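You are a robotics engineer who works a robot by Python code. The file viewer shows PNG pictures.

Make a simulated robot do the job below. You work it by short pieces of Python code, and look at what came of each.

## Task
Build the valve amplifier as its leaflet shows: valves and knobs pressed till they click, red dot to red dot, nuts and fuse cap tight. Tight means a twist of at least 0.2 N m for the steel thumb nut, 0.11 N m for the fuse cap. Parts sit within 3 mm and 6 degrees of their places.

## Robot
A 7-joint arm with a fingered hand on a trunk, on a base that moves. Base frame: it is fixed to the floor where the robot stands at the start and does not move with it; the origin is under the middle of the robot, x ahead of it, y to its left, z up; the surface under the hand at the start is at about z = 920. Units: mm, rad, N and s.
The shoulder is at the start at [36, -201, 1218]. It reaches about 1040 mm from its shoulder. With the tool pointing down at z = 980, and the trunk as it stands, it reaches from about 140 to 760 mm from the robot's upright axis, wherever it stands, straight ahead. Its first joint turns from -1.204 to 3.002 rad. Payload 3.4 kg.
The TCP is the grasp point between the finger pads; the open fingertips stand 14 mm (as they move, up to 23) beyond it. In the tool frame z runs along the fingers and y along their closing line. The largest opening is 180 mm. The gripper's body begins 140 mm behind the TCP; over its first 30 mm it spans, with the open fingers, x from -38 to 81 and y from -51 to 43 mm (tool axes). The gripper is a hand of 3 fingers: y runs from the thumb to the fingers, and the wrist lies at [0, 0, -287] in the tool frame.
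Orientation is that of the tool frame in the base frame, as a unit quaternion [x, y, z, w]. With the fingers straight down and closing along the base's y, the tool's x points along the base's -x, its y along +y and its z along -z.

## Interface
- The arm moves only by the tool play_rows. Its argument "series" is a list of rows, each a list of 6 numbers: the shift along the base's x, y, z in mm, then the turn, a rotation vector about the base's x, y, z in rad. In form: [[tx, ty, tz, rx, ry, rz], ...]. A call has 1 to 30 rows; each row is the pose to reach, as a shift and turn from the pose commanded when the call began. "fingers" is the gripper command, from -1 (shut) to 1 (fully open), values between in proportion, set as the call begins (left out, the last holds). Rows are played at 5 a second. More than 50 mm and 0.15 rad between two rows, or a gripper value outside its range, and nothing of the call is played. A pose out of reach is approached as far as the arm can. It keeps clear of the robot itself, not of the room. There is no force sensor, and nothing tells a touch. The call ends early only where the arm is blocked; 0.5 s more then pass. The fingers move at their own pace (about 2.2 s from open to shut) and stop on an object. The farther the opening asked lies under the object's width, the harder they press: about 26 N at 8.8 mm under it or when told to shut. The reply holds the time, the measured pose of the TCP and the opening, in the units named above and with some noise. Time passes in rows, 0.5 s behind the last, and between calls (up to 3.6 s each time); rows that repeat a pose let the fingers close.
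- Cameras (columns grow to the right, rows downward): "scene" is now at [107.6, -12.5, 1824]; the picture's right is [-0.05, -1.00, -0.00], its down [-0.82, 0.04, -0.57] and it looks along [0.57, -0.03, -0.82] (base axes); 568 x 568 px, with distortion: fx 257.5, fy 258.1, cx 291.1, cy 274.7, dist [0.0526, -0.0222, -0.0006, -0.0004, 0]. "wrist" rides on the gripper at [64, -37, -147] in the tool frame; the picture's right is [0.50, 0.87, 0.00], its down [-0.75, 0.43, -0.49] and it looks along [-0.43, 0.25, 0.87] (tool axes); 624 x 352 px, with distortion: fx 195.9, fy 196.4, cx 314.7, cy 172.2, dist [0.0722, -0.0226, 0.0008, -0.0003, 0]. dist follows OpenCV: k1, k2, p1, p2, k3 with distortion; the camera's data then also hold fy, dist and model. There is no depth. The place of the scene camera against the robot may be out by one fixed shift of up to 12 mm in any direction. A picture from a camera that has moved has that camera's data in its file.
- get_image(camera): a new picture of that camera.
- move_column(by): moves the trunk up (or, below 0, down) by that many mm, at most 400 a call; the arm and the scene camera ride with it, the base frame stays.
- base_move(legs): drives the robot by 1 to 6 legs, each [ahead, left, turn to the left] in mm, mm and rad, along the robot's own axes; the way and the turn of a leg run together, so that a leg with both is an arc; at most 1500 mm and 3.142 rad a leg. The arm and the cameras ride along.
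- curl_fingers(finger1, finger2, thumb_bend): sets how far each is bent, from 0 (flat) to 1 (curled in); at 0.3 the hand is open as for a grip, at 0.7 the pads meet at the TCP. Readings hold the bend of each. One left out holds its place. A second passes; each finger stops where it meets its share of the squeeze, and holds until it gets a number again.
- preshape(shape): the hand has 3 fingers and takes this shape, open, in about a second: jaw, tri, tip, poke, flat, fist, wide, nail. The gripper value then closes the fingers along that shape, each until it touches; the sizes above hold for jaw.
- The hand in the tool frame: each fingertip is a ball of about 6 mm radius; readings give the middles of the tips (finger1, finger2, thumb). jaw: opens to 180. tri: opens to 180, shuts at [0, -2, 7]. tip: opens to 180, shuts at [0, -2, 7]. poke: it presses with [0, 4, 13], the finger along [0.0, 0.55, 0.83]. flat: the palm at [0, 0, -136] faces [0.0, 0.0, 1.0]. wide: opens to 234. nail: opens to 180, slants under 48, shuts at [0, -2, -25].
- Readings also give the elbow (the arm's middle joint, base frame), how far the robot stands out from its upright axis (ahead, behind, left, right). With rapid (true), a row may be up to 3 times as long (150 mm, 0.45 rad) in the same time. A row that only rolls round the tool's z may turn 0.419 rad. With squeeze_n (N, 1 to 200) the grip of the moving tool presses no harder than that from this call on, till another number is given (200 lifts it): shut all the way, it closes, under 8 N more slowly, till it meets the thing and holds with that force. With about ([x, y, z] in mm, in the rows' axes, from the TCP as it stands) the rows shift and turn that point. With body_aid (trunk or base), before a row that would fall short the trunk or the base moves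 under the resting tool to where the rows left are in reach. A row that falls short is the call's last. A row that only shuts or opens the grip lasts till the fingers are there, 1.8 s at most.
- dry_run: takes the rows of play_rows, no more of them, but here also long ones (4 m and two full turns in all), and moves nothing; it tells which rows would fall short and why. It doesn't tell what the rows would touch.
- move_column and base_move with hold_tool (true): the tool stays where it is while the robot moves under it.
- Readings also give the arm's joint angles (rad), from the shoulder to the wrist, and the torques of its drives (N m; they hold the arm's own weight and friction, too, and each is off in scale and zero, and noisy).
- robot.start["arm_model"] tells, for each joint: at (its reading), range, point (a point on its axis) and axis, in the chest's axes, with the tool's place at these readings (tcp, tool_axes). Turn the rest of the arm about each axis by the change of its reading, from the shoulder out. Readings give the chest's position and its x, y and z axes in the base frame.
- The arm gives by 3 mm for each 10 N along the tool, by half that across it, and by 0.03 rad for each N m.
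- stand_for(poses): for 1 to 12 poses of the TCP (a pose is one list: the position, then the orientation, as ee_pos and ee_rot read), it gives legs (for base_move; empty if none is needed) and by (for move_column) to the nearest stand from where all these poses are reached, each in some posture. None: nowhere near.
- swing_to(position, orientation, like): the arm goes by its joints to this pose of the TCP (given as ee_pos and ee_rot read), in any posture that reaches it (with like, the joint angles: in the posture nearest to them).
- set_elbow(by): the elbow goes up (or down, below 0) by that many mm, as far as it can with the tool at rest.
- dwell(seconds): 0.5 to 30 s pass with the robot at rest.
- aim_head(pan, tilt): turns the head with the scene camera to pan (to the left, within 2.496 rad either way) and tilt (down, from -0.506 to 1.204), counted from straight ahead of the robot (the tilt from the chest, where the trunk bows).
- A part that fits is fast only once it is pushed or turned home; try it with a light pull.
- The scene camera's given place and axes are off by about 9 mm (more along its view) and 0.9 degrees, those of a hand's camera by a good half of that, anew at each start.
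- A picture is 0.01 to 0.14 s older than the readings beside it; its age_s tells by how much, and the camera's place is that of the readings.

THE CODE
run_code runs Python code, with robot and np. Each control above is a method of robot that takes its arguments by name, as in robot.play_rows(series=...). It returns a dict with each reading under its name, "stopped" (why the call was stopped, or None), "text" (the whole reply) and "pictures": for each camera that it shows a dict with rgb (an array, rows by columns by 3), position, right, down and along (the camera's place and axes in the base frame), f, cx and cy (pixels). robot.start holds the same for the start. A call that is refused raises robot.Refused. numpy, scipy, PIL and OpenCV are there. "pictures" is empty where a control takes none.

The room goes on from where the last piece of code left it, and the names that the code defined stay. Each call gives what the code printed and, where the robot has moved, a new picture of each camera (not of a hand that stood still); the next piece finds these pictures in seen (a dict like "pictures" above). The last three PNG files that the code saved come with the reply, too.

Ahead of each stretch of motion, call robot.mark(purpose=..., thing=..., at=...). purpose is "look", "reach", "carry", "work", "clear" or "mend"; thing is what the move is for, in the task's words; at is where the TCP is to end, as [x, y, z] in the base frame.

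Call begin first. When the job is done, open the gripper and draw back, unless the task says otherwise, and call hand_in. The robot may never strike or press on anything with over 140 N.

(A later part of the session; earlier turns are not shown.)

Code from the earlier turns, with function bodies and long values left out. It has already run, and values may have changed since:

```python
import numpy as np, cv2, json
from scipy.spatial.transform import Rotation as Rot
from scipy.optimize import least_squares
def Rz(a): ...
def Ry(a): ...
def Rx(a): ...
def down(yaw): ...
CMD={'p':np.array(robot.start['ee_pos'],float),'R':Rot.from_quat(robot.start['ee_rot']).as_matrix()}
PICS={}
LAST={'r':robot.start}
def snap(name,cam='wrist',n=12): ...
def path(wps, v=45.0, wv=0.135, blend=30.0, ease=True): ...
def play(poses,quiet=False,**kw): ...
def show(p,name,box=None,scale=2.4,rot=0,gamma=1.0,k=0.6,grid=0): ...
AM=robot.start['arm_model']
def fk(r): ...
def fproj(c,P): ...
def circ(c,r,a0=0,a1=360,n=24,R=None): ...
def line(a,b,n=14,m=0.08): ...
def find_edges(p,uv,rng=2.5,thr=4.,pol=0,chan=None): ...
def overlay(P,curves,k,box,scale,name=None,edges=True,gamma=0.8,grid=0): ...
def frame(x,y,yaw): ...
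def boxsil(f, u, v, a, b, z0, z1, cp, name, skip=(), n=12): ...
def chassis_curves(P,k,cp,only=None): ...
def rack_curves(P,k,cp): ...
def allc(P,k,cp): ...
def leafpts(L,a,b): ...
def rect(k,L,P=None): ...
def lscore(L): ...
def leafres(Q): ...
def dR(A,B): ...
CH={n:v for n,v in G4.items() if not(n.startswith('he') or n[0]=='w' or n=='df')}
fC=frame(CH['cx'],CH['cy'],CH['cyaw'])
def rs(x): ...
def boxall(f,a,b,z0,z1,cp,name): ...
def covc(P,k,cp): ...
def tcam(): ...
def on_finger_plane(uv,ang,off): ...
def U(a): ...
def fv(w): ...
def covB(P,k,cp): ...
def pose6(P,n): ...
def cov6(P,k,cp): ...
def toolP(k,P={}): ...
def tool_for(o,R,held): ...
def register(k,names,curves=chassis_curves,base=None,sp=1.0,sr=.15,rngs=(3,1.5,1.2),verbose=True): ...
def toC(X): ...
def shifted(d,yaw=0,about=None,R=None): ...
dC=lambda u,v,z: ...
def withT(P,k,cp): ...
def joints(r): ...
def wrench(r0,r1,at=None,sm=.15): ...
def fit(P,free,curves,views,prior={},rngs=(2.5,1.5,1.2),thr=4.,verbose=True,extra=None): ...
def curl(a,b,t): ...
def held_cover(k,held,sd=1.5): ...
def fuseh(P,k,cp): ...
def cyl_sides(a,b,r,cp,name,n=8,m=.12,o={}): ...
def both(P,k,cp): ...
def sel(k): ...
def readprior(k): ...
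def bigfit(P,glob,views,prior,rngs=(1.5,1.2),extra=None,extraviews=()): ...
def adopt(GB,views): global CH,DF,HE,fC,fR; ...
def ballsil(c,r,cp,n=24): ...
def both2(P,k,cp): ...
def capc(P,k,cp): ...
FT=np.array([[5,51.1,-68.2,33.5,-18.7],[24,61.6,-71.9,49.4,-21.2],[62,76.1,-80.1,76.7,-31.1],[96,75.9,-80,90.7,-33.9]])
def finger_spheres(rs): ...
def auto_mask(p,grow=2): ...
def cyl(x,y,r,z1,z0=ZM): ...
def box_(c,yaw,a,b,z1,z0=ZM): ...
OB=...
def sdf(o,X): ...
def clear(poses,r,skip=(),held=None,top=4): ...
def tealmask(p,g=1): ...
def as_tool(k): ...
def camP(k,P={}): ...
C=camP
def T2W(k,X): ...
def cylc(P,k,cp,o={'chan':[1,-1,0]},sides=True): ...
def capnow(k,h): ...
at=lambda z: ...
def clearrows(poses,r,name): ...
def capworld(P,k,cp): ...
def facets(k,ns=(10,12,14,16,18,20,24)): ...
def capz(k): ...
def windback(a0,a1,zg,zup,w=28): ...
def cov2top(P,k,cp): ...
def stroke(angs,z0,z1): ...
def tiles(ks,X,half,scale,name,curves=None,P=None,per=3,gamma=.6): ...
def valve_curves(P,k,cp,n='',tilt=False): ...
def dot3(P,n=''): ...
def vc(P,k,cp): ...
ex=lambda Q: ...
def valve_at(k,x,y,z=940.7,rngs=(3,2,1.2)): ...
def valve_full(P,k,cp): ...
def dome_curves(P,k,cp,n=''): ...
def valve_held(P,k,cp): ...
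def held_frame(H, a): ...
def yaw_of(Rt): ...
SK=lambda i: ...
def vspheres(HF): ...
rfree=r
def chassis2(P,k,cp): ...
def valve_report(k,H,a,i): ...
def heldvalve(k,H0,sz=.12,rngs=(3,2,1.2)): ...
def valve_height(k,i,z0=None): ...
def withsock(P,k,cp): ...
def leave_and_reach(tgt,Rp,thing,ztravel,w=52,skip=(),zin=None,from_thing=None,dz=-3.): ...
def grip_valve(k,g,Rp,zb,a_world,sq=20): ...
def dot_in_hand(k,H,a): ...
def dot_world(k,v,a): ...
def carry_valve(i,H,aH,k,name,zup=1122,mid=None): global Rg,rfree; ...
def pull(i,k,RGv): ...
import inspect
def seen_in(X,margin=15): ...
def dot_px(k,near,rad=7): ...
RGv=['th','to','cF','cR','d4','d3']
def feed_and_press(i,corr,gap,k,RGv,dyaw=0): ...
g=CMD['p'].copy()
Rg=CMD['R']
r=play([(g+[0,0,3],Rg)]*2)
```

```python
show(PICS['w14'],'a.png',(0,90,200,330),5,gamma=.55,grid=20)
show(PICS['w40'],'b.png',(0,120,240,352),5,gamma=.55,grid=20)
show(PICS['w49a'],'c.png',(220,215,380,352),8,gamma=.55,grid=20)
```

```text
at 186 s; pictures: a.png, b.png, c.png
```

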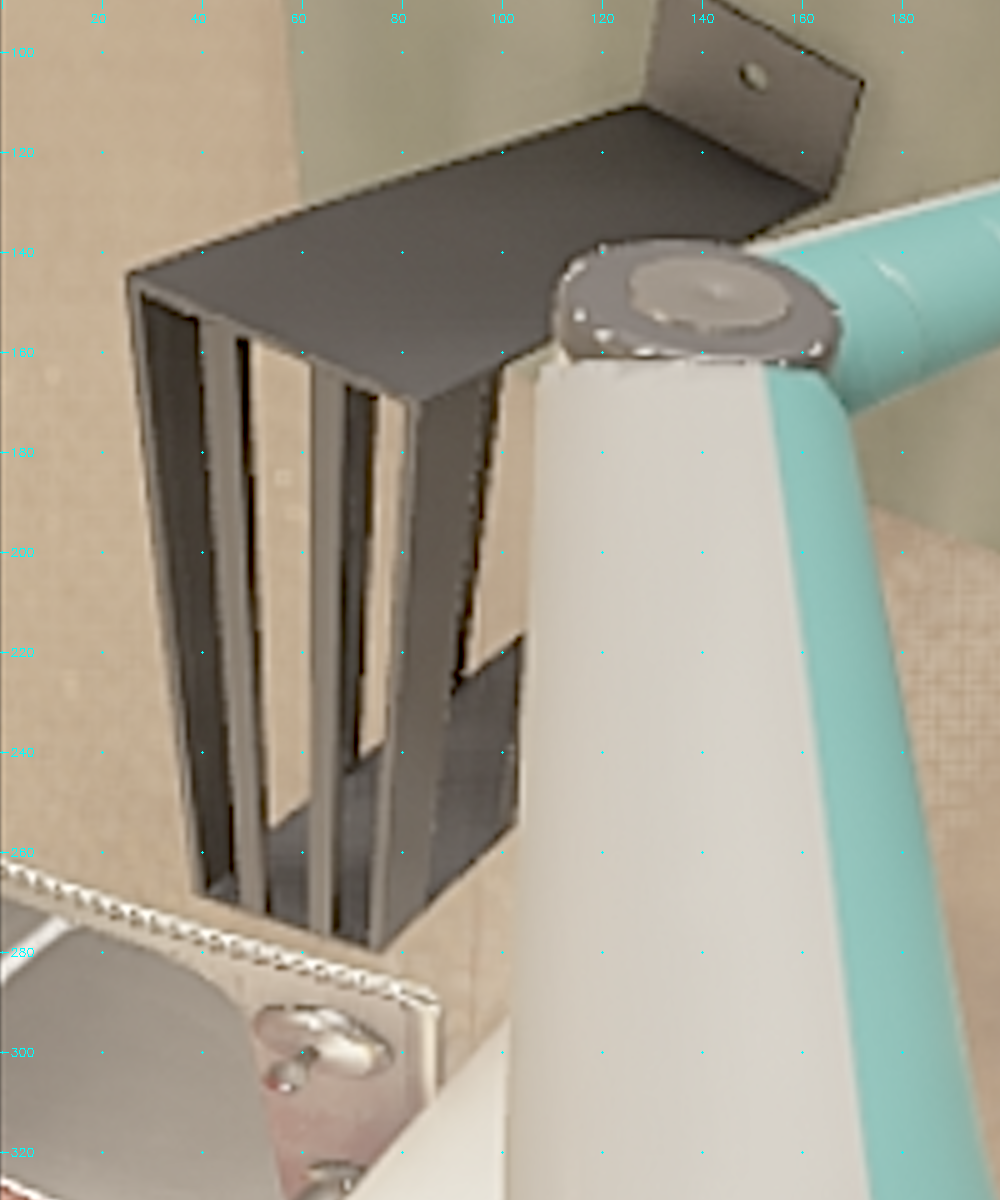

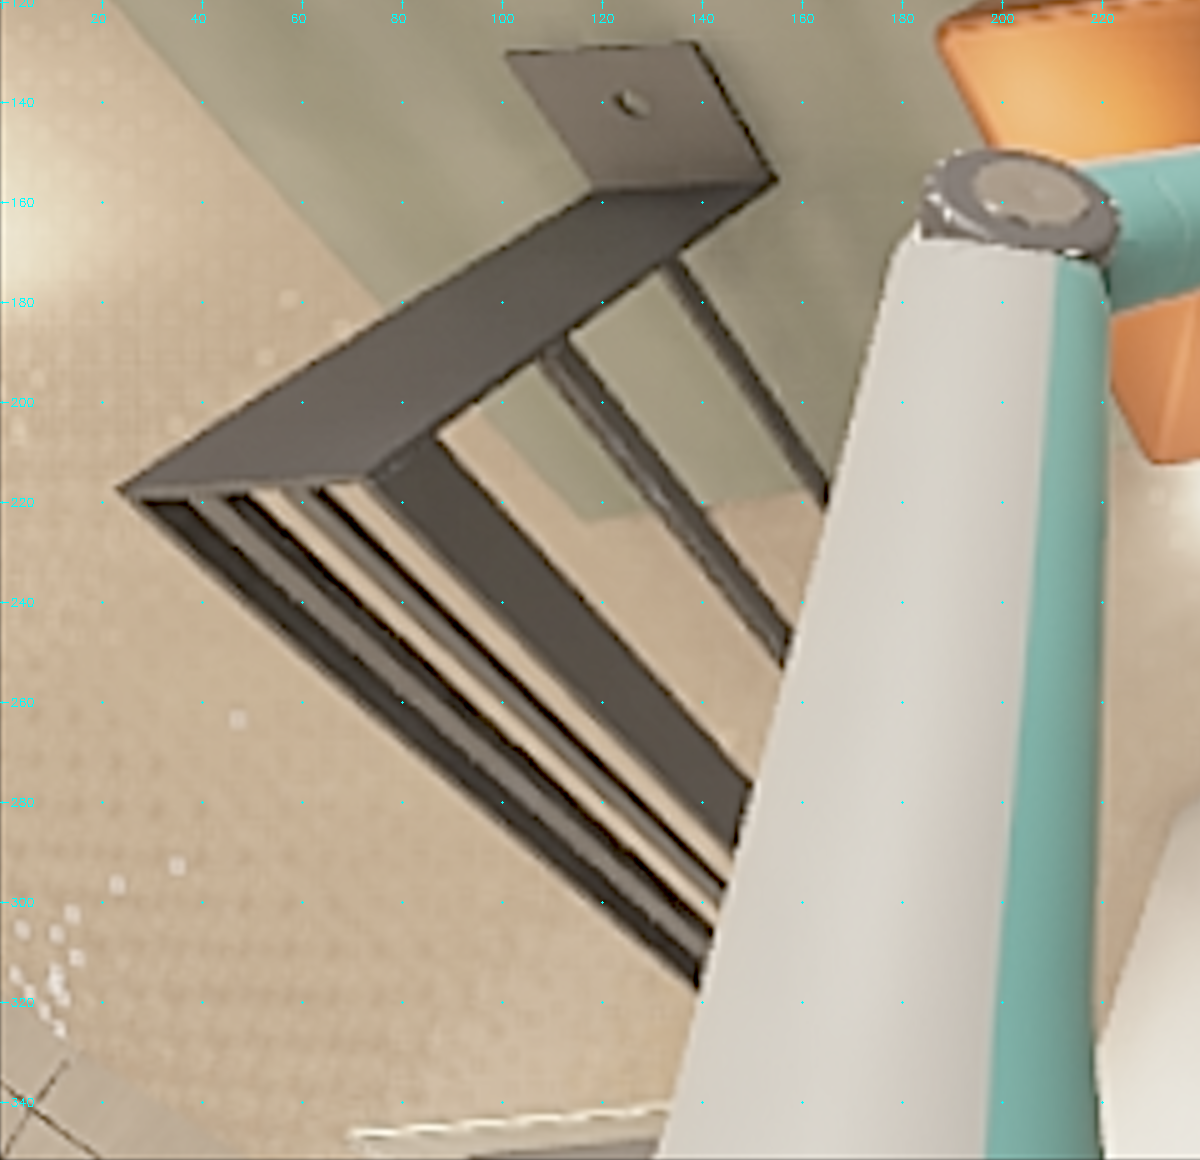

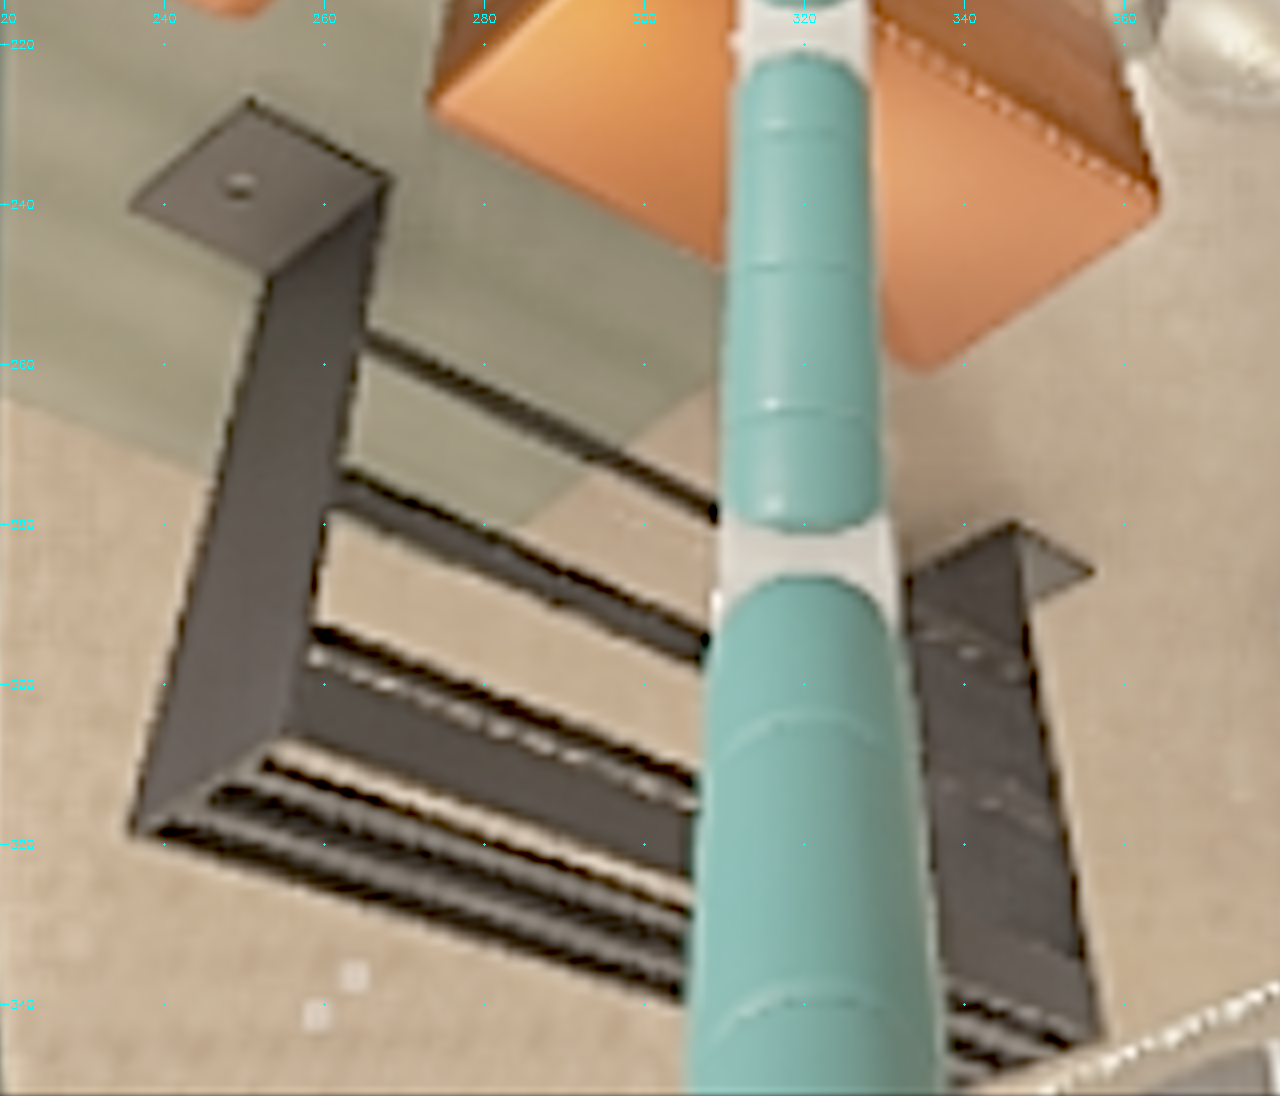

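```python
def cageT(P):
    R=Rz(P['ya'])@Ry(P.get('ry',0))@Rx(P.get('rx',0)); o=np.array([P['x'],P['y'],P['z']]); return lambda L:o+np.array(L,float)@R.T
def cpt(P,n):
    su={'f':-1,'b':1}[n[-1]] if n[0]!='h' else 0; sv={'R':-1,'L':1}[n[1]]
    return {'o':[su*P['a'],sv*P['F'],P['t']],'i':[su*P['a'],sv*P['L'],P['t']],'t':[su*P['a'],sv*P['L'],P['H']],'h':[0,sv*P['hv'],P['t']]}[n[0]]
obs={'w14':{'oRf':(172,106),'iRb':(128.5,110.5),'iRf':(165.5,128.3),'tRb':(25.5,144.5),'tRf':(83,170),'tLb':(38.5,268),'tLf':(75.5,279.5),'hR':(150,104.5)},
'w40':{'oRb':(101,130),'oRf':(138.5,128),'iRf':(155,155.5),'iRb':(118,157.5),'tRb':(23.5,217.5),'tRf':(74,215),'hR':(126,140)},
'w49a':{'oRf':(251,227.5),'oRb':(235.5,240.3),'iRb':(253,249),'iRf':(268.3,237),'tRb':(236,318.5),'tRf':(256,306.5),'hR':(249.5,237.5),'oLf':(356.3,286),'tLf':(357.5,343.5)}}
G={'x':722,'y':310,'z':930,'ya':0,'rx':0,'a':25,'L':128,'F':170,'H':125,'t':2,'hv':150}; fr=['x','y','z','ya','rx','a','L','F','H','hv']
def rs(x):
    P={**G,**dict(zip(fr,x))}; return np.concatenate([fproj(C(k),cageT(P)(cpt(P,n)))[0]-u for k,d in obs.items() for n,u in d.items()])
s=least_squares(rs,[G[n] for n in fr]); G.update(zip(fr,map(float,s.x))); print({k:round(v,2) for k,v in G.items()},np.std(s.fun))
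def cage_curves(P,k,cp,parts=None):
    T=cageT(P); R=Rz(P['ya'])@Ry(P.get('ry',0))@Rx(P.get('rx',0)); c=R.T@(cp-T([0,0,0])); a,L,F,H,t=[P[n] for n in 'aLFHt']; d={}; tp=P.get('tp',2.)
    ln=lambda p,q,n=10,m=.08:T(np.array(p,float)+np.linspace(m,1-m,n)[:,None]*(np.array(q,float)-np.array(p,float)))
    for sv,N in((-1,'R'),(1,'L')):
        out=c[1]*sv>L
        for su,M in((-1,'f'),(1,'b')):
            near=c[0]*su>a
            d['fs'+N+M]=ln([su*a,sv*(L+2),0 if near else t],[su*a,sv*F,0 if near else t],6)
            yy=L if (out and not near) or (not out and near) else L-tp
            d['v'+N+M]=ln([su*a,sv*yy,5],[su*a,sv*yy,H-3],16)
        zz=0 if c[1]*sv>F else t
        d['fo'+N]=ln([-a,sv*F,zz],[a,sv*F,zz],8)
        d['te'+N]=ln([-a,sv*L,H],[a,sv*L,H],8)
        d['hole'+N]=T(circ([0,sv*P['hv'],t],P.get('hr',4),0,345,16))
    for su,M in((-1,'f'),(1,'b')): d['ts'+M]=ln([su*a,-L,H],[su*a,L,H],30,.02)
    return {n:v for n,v in d.items() if parts is None or any(n.startswith(s) for s in parts)}
overlay(G,cage_curves,'w14',(0,70,200,310),5,'a.png',edges=False,gamma=.55)
overlay(G,cage_curves,'w49a',(220,215,380,352),7,'b.png',edges=False,gamma=.55)
overlay(G,cage_curves,'s51',(150,235,255,295),10,'c.png',edges=False,gamma=.55)
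```

```text
{'x': 747.01, 'y': 310.59, 'z': 926.38, 'ya': -8.15, 'rx': -2.16, 'a': 24.51, 'L': 121.79, 'F': 163.44, 'H': 120.76, 't': 2, 'hv': 148.13} 0.43884206121977803
at 186 s; pictures: a.png, b.png, c.png
```

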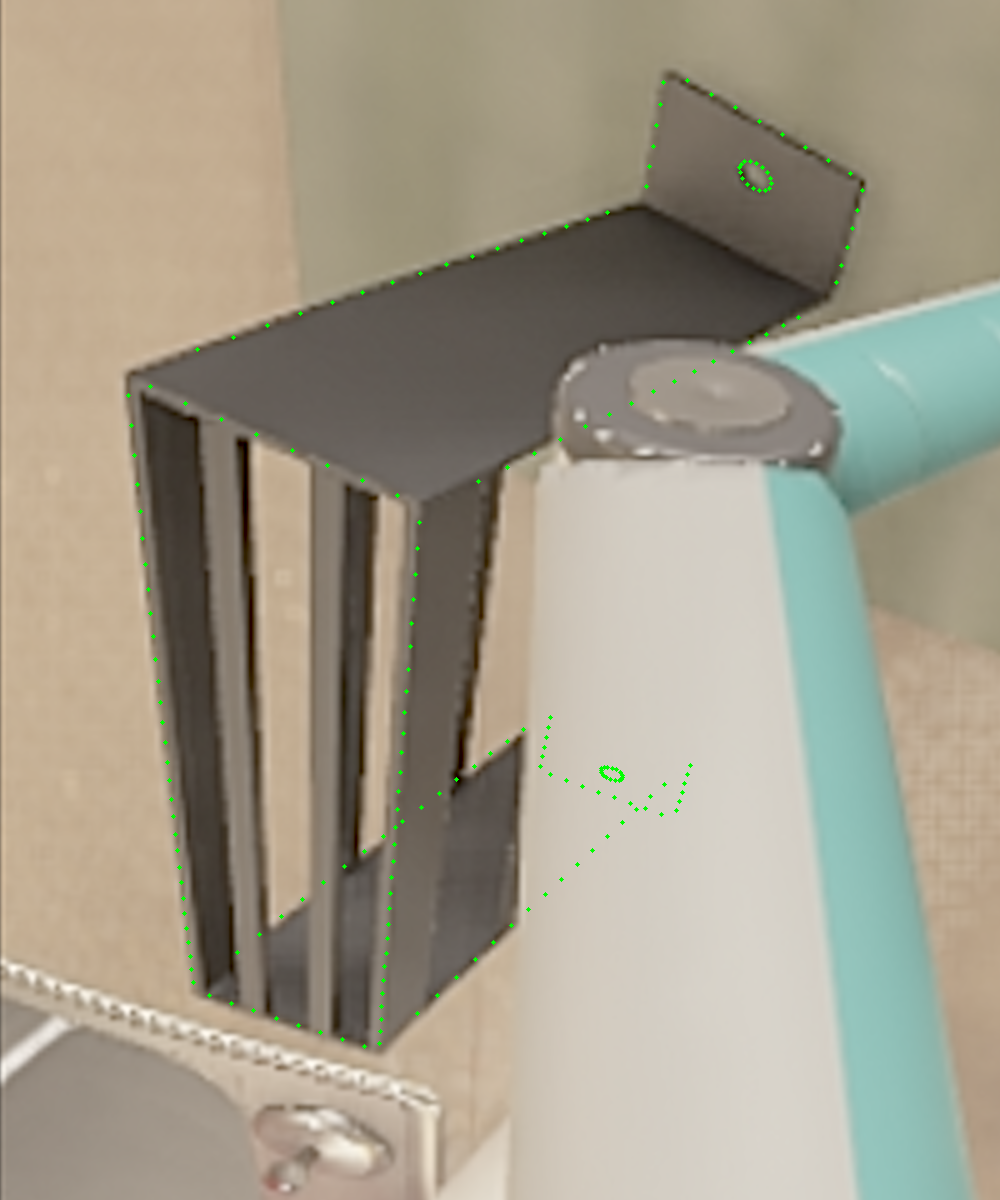

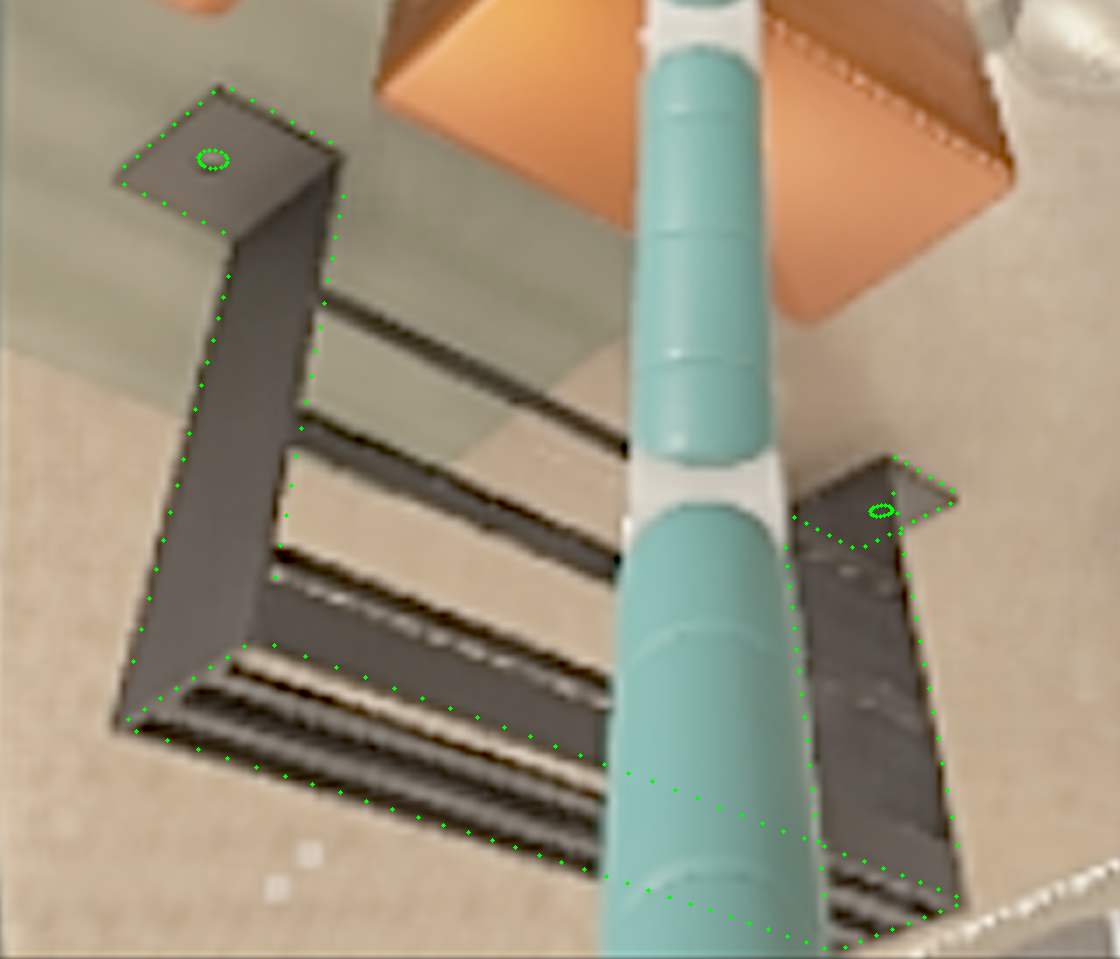

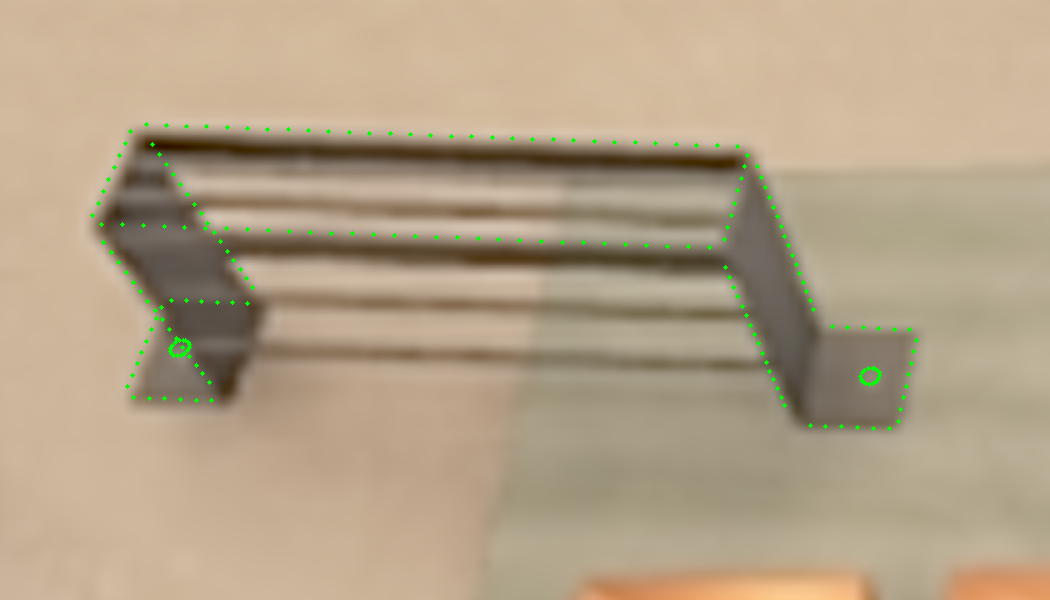

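```python
def cc(P,k,cp):
    d=cage_curves(P,k,cp); d.pop('holeL',None)
    for n in ('vLb','fsLb','foL','tsf'): d.pop(n,None)
    return d
G['hr']=3.8
G=fit(G,['x','y','z','ya','rx','ry','a','L','F','H','hv','hr'] if G.setdefault('ry',0.)==0 else [],cc,['w14','w16','w40','w48','w49a','w53','w5','w30'],rngs=(2,1.5,1.2))
print(seen_in(fC([0,-149,990]))); print(seen_in(fC([0,149,990])))
```

```text
n 727 mad px 0.37 x=746.74(0.12) y=309.59(0.13) z=927.08(0.10) ya=-8.04(0.04) rx=-2.07(0.03) ry=-0.33(0.05) a=24.73(0.03) L=121.95(0.17) F=163.15(0.17) H=121.29(0.09) hv=147.93(0.17) hr=2.11(0.06)
[('w0', 418, [383, 137], False, False), ('s0', 897, [293, 326], False, False), ('s1', 899, [293, 326], False, False), ('w2', 448, [429, 257], False, False), ('s2', 898, [293, 326], False, False), ('w3', 252, [336, 74], False, False), ('s3', 895, [294, 326], False, False), ('w4', 372, [380, 221], False, False), ('s4', 894, [294, 326], False, False), ('w4b', 372, [380, 222], False, False), ('s4b', 894, [294, 326], False, False), ('w5', 409, [265, 300], False, True), ('s7', 894, [295, 326], False, False), ('s8', 895, [294, 326], False, False), ('w12', 382, [268, 300], False, True), ('w13', 364, [264, 333], False, True), ('w14', 259, [429, 42], False, True), ('w15', 250, [431, 46], False, True), ('w16', 209, [465, 41], False, True), ('w17', 381, [236, 321], False, True), ('w20', 248, [367, 186], False, True), ('s20', 899, [294, 326], False, False), ('w21', 243, [369, 188], False, True), ('w22', 237, [371, 192], False, True), ('w23', 245, [368, 188], False, True), ('w24', 326, [150, 289], True, True), ('w25', 317, [136, 307], False, True), ('w26', 254, [338, 200], False, True), ('w27', 244, [340, 205], False, True), ('w28', 237, [340, 209], False, True), ('w29', 236, [340, 210], False, True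), ('w30', 216, [402, 163], True, True), ('w31', 176, [338, 38], False, True), ('w32', 236, [348, 207], False, True), ('w33', 175, [334, 41], False, True), ('w34', 236, [340, 212], False, True), ('w35', 175, [335, 41], False, True), ('w36', 175, [336, 41], False, True), ('w37', 182, [392, 68], False, False), ('w46', 263, [153, 213], True, False), ('w47', 263, [154, 213], False, False), ('w51', 432, [435, 274], False, True), ('s51', 910, [293, 325], False, False), ('w52', 406, [455, 311], True, False), ('w53', 231, [217, 50], False, True), ('w54a', 223, [214, 51], False, True), ('w54b', 215, [209, 51], False, True), ('w54c', 218, [211, 51], False, True), ('w55', 353, [427, 293], False, True), ('w56', 353, [427, 292], True, False), ('w57', 221, [278, 96], False, True), ('w58a', 215, [273, 98], False, True), ('w58b', 206, [272, 99], False, True), ('w58c', 207, [273, 99], False, True), ('w58d', 208, [273, 98], False, True)]
[('w0', 611, [482, 204], True, False), ('s0', 938, [205, 328], False, False), ('s1', 941, [205, 327], False, False), ('w2', 717, [480, 327], True, False), ('s2', 940, [205, 328], False, False), ('w3', 389, [209, 217], False, False), ('s3', 936, [205, 328], False, False), ('w4', 304, [212, 130], False, False), ('s4', 935, [206, 328], False, False), ('w4b', 304, [213, 129], False, False), ('s4b', 935, [206, 328], False, False), ('w5', 484, [57, 263], False, True), ('w7', 287, [333, 169], True, True), ('s7', 934, [206, 328], False, False), ('w8', 274, [337, 176], False, True), ('s8', 935, [206, 328], False, False), ('w8x', 274, [337, 175], False, False), ('w7_', 287, [333, 169], True, True), ('w8x_', 274, [337, 175], False, False), ('w9', 267, [335, 179], True, True), ('w10', 230, [338, 199], False, True), ('w11', 227, [337, 199], False, True), ('w14', 348,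 [294, 229], False, True), ('w15', 343, [295, 237], False, True), ('w16', 313, [292, 263], False, True), ('w20', 398, [190, 264], True, True), ('s20', 940, [206, 328], False, False), ('w21', 394, [188, 267], True, True), ('w22', 390, [185, 272], True, True), ('w23', 396, [189, 266], True, True), ('w26', 376, [102, 208], False, True), ('w27', 368, [94, 213], False, True), ('w28', 365, [86, 218], False, True), ('w29', 364, [85, 219], False, True), ('w30', 403, [285, 303], False, True), ('w32', 370, [110, 236], False, True), ('w34', 364, [85, 221], False, True), ('w37', 382, [493, 270], True, False), ('w40', 257, [323, 175], True, True), ('w41', 252, [324, 177], True, True), ('w42', 250, [325, 179], True, True), ('w43', 247, [325, 180], True, True), ('w44', 243, [325, 182], True, True), ('w45', 244, [325, 182], True, True), ('w48', 283, [385, 185], False, True), ('w49a', 280, [387, 187], False, True), ('w49b', 278, [388, 189], False, True), ('w50b', 272, [388, 191], False, True), ('w50c', 274, [389, 191], False, True), ('w51', 698, [524, 332], True, True), ('s51', 952, [206, 327], False, False), ('w53', 321, [413, 207], False, True), ('w54a', 317, [416, 212], False, True), ('w54b', 312, [418, 215], True, True), ('w54c', 313, [418, 215], True, True), ('w57', 371, [432, 233], True, True), ('w58a', 364, [437, 234], True, True), ('w58b', 359, [440, 238], True, True), ('w58c', 360, [440, 238], True, True), ('w58d', 360, [440, 238], True, True)]
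at 186 s; pictures: none, as the robot has not moved
```

```python
def studc(P,k,cp):
    d={}
    for n,sv in(('R',-1),('L',1)):
        if 'only' in P and n not in P['only']: continue
        b=fC([P['u'+n],P['v'+n],CH['zc']]); d.update(cyl_sides(b+[0,0,2],b+[0,0,P['sh']-1],P['sr'],cp,'st'+n,7,.05,{'thr':2}))
        az=np.degrees(np.arctan2(cp[1]-b[1],cp[0]-b[0])); d['stt'+n]=(circ(b+[0,0,P['sh']],P['sr'],az+120,az+240,6),{'thr':2}); d['stb'+n]=(circ(b,P['sr'],az-60,az+60,6),{'thr':2})
    return d
ST={'uR':0.,'vR':-148.,'uL':0.,'vL':148.,'sh':14.,'sr':3.}
tiles(['w14','w20','w26','w31','w53','w58d'],fC([0,-148,987]),15,15,'a.png',studc,ST)
tiles(['w10','w14','w26','w30','w48','w50c'],fC([0,148,987]),15,15,'b.png',studc,ST)
```

```text
at 186 s; pictures: a.png, b.png
```

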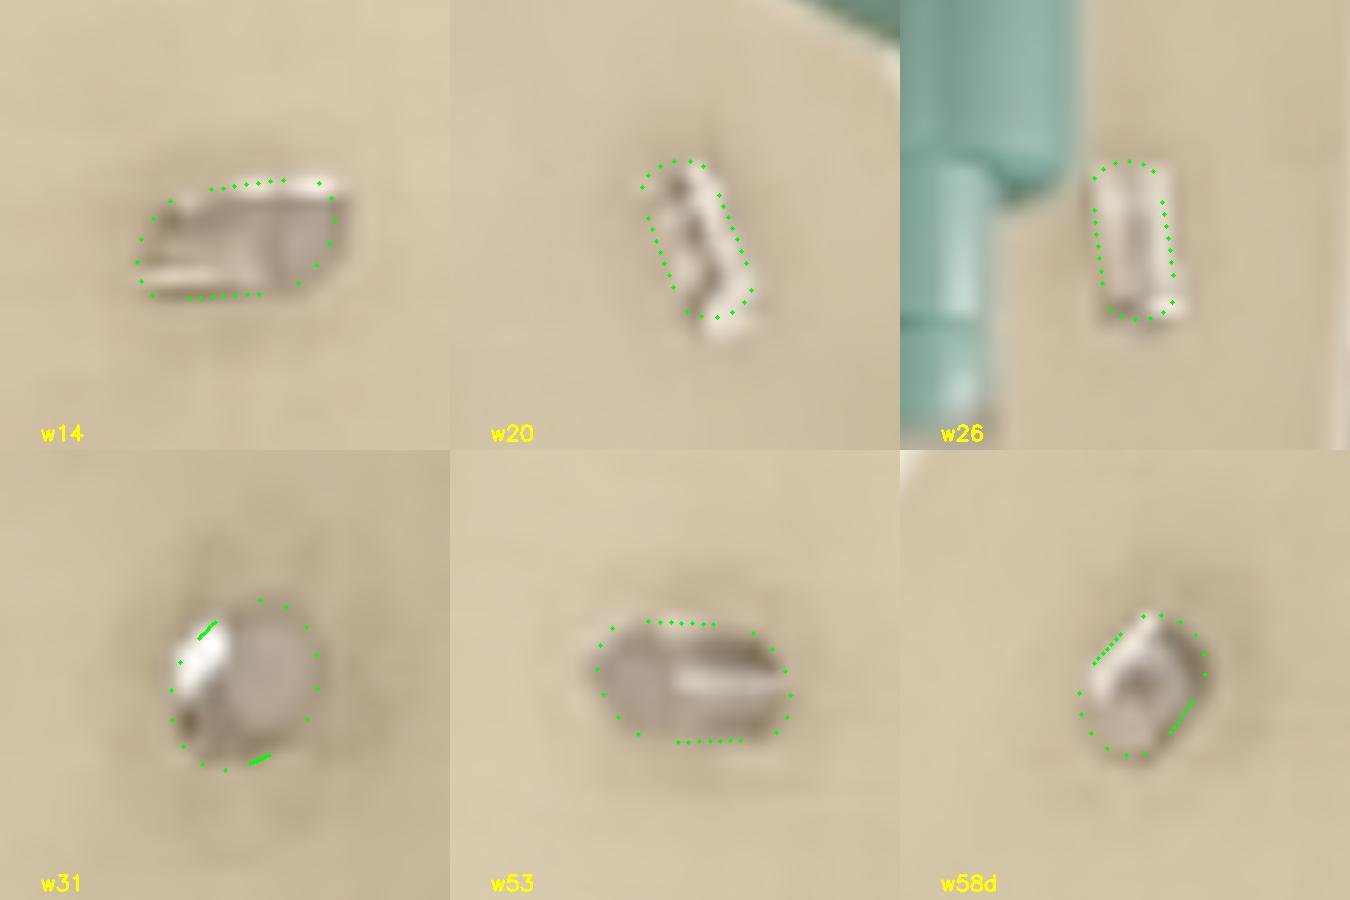

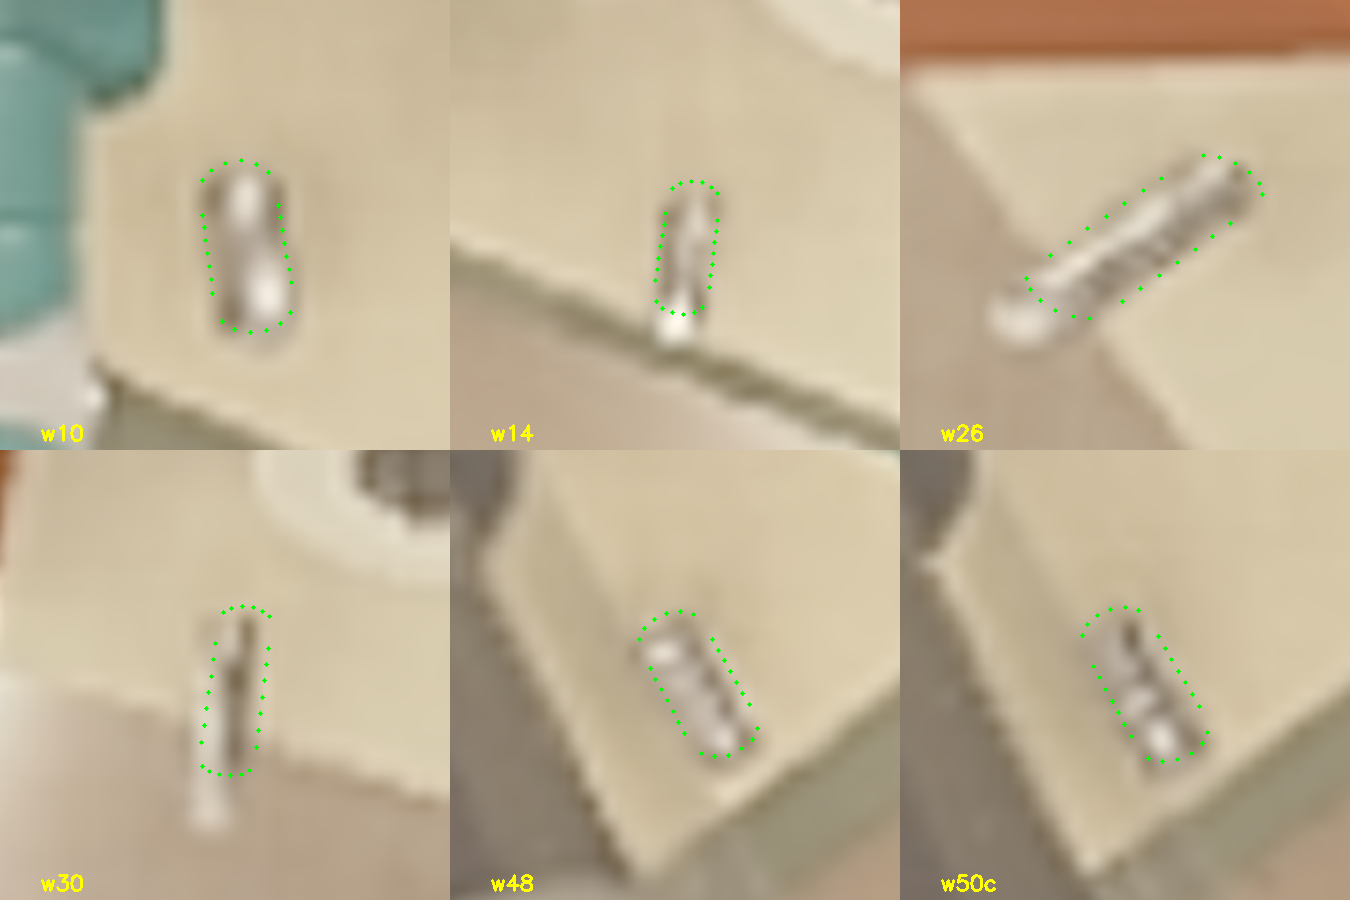

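```python
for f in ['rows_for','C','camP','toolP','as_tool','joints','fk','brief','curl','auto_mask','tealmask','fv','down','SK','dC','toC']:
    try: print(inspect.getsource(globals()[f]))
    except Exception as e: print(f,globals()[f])
print(FT); print([k for k in LAST['r']]); print(LAST['r']['text'])
q=lambda R:Rot.from_matrix(R).as_quat().tolist()
for psi in (82,262):
    print(psi,robot.stand_for(poses=[[747,310,1040]+q(down(psi)),[747,310,1100]+q(down(psi)),[640,250,1210]+q(down(psi))]))
```

```text
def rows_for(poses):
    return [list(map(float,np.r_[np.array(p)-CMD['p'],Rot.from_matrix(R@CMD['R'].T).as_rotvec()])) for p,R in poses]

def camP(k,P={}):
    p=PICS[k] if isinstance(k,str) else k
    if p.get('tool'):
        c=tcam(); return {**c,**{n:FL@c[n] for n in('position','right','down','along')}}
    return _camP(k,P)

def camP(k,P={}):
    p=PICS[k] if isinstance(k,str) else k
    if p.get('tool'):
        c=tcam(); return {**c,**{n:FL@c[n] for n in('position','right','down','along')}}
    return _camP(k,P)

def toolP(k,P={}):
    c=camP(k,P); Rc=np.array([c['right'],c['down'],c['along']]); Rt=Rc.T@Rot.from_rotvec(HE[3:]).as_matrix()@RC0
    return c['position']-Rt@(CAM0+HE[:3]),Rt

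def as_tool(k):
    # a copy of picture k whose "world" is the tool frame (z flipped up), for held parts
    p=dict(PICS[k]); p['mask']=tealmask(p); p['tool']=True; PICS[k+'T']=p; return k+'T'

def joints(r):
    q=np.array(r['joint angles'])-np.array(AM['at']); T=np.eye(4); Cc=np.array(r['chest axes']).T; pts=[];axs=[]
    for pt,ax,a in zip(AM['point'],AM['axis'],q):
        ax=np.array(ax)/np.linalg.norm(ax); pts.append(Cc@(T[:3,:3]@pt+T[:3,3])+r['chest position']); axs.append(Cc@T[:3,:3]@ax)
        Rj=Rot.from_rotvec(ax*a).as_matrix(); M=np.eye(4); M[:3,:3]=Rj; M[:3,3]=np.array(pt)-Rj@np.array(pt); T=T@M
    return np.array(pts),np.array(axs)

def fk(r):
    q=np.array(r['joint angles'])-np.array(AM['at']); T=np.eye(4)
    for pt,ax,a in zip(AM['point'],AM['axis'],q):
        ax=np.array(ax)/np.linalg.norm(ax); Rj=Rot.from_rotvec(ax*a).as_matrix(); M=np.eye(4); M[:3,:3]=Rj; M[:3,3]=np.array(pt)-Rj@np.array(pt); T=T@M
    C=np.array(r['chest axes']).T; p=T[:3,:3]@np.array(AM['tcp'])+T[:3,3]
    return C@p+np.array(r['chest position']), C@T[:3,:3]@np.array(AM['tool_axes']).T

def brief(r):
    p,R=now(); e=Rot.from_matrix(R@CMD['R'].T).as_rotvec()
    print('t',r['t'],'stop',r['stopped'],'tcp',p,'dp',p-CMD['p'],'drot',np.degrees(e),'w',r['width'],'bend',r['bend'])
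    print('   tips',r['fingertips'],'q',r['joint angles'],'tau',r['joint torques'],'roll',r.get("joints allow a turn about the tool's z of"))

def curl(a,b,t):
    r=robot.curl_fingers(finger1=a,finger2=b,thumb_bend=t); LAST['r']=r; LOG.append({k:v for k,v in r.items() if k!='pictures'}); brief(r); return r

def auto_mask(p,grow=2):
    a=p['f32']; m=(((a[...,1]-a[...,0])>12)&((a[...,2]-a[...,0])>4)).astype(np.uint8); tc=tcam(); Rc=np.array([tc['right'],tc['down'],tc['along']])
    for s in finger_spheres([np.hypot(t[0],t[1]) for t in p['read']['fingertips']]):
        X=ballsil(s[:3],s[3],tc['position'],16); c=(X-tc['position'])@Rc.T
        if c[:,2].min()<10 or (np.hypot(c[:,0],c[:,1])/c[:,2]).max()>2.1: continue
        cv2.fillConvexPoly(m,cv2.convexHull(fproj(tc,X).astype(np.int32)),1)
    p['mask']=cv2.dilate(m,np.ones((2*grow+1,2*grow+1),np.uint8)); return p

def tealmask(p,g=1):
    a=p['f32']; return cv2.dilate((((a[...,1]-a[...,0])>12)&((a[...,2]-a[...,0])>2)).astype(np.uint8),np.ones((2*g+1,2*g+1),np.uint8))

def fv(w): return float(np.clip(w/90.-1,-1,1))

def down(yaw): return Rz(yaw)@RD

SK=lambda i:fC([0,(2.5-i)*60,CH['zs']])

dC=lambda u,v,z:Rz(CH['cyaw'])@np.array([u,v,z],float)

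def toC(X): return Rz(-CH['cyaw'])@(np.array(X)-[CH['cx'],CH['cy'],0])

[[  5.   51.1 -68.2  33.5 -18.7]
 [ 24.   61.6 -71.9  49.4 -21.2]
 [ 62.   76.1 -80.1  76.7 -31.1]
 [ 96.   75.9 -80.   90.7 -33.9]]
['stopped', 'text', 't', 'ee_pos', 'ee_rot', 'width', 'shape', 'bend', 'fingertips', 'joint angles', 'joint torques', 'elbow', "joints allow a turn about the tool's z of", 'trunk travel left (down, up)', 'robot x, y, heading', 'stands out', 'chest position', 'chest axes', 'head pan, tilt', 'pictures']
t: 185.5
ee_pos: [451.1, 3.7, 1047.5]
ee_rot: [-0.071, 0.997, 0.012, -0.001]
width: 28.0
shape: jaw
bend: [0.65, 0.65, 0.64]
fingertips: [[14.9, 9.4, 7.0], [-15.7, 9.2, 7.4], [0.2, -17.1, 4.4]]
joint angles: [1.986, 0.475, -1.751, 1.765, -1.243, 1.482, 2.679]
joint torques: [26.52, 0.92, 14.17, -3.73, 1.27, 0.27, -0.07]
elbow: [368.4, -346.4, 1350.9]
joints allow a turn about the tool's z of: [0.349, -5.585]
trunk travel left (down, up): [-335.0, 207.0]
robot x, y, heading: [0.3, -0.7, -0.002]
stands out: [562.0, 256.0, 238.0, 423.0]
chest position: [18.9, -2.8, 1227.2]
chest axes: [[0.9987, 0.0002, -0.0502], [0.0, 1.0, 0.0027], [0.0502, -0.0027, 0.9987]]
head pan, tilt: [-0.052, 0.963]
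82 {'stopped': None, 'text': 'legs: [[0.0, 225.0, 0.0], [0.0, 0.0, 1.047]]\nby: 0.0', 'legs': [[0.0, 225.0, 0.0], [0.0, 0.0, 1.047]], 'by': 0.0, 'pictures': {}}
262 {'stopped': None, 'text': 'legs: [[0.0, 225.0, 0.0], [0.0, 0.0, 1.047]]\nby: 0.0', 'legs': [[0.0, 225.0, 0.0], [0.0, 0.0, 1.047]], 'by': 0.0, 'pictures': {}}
at 186 s; pictures: scene, wrist
```

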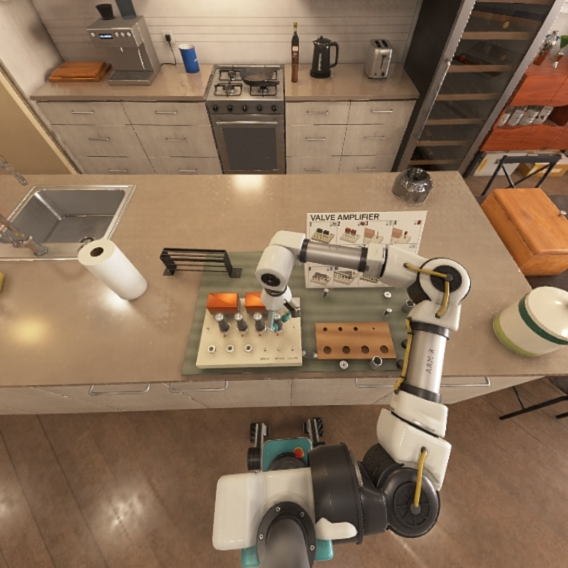

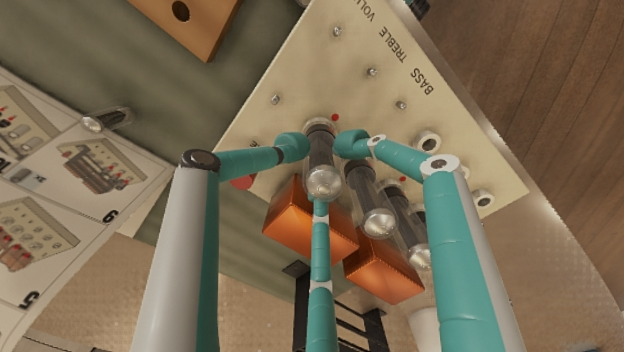

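```python
r0=LAST['r']; print(AM['range'])
def ik(p,R,base=(0,0),q0=None,dz=0):
    r=dict(r0); r['chest position']=np.array(r0['chest position'])+[base[0],base[1],dz]; q0=np.array(r0['joint angles'] if q0 is None else q0); lo,hi=np.array(AM['range']).T
    def f(q):
        r['joint angles']=q; a,B=fk(r); return np.r_[a-p,200*Rot.from_matrix(B@R.T).as_rotvec(),2*(q-q0)[:6]]
    s=least_squares(f,np.clip(q0,lo+.051,hi-.051),bounds=(lo+.05,hi-.05)); return s.x,np.linalg.norm(s.fun[:6])
for base in ((0,300),(20,340),(20,400),(30,450)):
    print(base)
    for p,psi in (([737,311,1042],82),([737,311,1100],82),([650,260,1210],84),([446,95,1210],87),([446,95,1096],87)):
        x,e=ik(np.array(p,float),down(psi),base); print('  ',p,x,round(e,1))
# strip height and bars from w40 / w49a
T=cageT(G)
for k,uv in (('w40',(87,206.3)),('w49a',(258,296)),('w14',(98,163.5)),('w40',(134,171.5)),('w40',(110,188))):
    s=least_squares(lambda x:fproj(C(k),T([-G['a'],-G['L']+2,x[0]]))[0]-uv,[100]); print(k,s.x,s.fun)
show(PICS['s51'],'a.png',(220,380,360,480),7,gamma=.6,grid=20)
```

```text
[[-1.15192, 2.96706], [-0.40143, 2.56563], [-2.56563, 2.56563], [0.03491, 2.51327], [-2.86234, 2.86234], [-2.00713, 2.00713], [-3.00197, 3.00197]]
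(0, 300)
   [737, 311, 1042] [ 1.79 -0.1  -1.87  0.21 -1.22  1.67  0.44] 0.3
   [737, 311, 1100] [ 1.87 -0.17 -2.42  0.08 -0.66  1.74  0.37] 3.8
   [650, 260, 1210] [ 2.1   0.21 -1.81  0.77 -1.15  1.82  0.65] 0.1
   [446, 95, 1210] [ 2.24  0.9  -1.7   1.7  -1.13  1.87  0.9 ] 0.0
   [446, 95, 1096] [ 2.11  0.98 -1.78  1.88 -1.25  1.68  0.94] 0.0
(20, 340)
   [737, 311, 1042] [ 1.84  0.12 -1.87  0.6  -1.22  1.61  0.59] 0.1
   [737, 311, 1100] [ 1.91  0.08 -1.86  0.49 -1.2   1.7   0.54] 0.1
   [650, 260, 1210] [ 2.12  0.35 -1.8   0.94 -1.16  1.81  0.69] 0.0
   [446, 95, 1210] [ 2.26  1.01 -1.69  1.75 -1.14  1.92  0.85] 0.0
   [446, 95, 1096] [ 2.12  1.1  -1.77  1.93 -1.27  1.72  0.88] 0.0
(20, 400)
   [737, 311, 1042] [ 1.86  0.25 -1.87  0.7  -1.24  1.6   0.55] 0.1
   [737, 311, 1100] [ 1.92  0.22 -1.86  0.61 -1.22  1.69  0.51] 0.1
   [650, 260, 1210] [ 2.14  0.46 -1.82  0.98 -1.18  1.82  0.62] 0.0
   [446, 95, 1210] [ 2.33  1.11 -1.77  1.72 -1.19  1.96  0.7 ] 0.0
   [446, 95, 1096] [ 2.13  1.22 -1.77  1.89 -1.32  1.78  0.73] 0.0
(30, 450)
   [737, 311, 1042] [ 1.88  0.38 -1.88  0.81 -1.25  1.59  0.54] 0.0
   [737, 311, 1100] [ 1.95  0.34 -1.87  0.74 -1.23  1.68  0.51] 0.1
   [650, 260, 1210] [ 2.15  0.56 -1.83  1.04 -1.2   1.83  0.58] 0.0
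   [446, 95, 1210] [ 2.52  1.19 -1.99  1.7  -1.19  1.96  0.56] 0.0
   [446, 95, 1096] [ 2.13  1.33 -1.75  1.87 -1.36  1.84  0.61] 0.0
w40 [107.58] [-0.4  -0.54]
w49a [107.79] [0.44 0.08]
w14 [106.02] [0.34 0.66]
w40 [42.69] [-0.31 -0.42]
w40 [78.74] [0.21 0.28]
at 186 s; pictures: a.png
```

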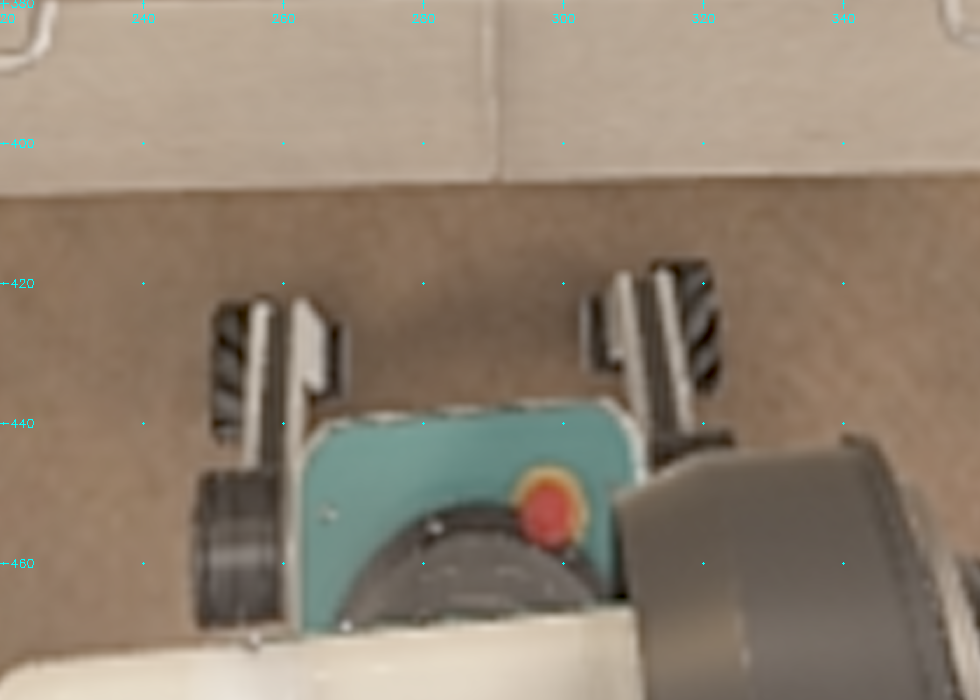

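```python
g=CMD['p'].copy(); R0=CMD['R']
OB['cage']=box_([G['x'],G['y']],G['ya'],25,126,1052,920); OB['cagefeet']=box_([G['x'],G['y']],G['ya'],25,164,936,920)
ps0=[(g+[0,0,-4],R0)]*2; keep=dict(CMD); CMD['p']=ps0[-1][0]
up=np.r_[g[:2],1125]; ps=path([(up,down(yaw_of(R0)))],v=40); CMD.update(keep)
clear(ps0+ps,32,skip=('v4','sock4'))
robot.mark(purpose='clear',thing='big valve',at=up.tolist()); r1=play(ps0+ps,fingers=fv(52))
auto_mask(snap('w59',n=16)); register('w59',['th','to','cF','cR','d4','d3','d2','cL'],curves=chassis2,sp=.7,sr=.12)
show(PICS['w59'],'a.png',scale=2,gamma=.8)
```

```text
clear [('cover2', (16.7, 1)), ('v3', (18.6, 2)), ('sock3', (49.0, 0)), ('chassis', (52.8, 0))]
t 187.5 stop None tcp [ 450.11    3.35 1127.86] dp [-1.38 -0.67  2.86] drot [ 0.1  -0.28  0.03] w 53.2 bend [0.59, 0.59, 0.58]
   tips [[28.1, 16.5, 7.2], [-28.3, 15.5, 7.2], [0.1, -32.0, 7.9]] q [2.087, 0.445, -1.686, 1.682, -1.147, 1.614, 2.653] tau [21.04, -1.09, 9.53, -3.38, 0.79, -0.17, -0.1] roll [0.873, -5.76]
n 71 mad px 0.20 w59_0=-0.67(0.29) w59_1=1.55(0.24) w59_2=-1.35(0.29) w59_3=0.19(0.08) w59_4=-0.05(0.10) w59_5=-0.06(0.04)
at 188 s; pictures: scene, wrist, a.png
```

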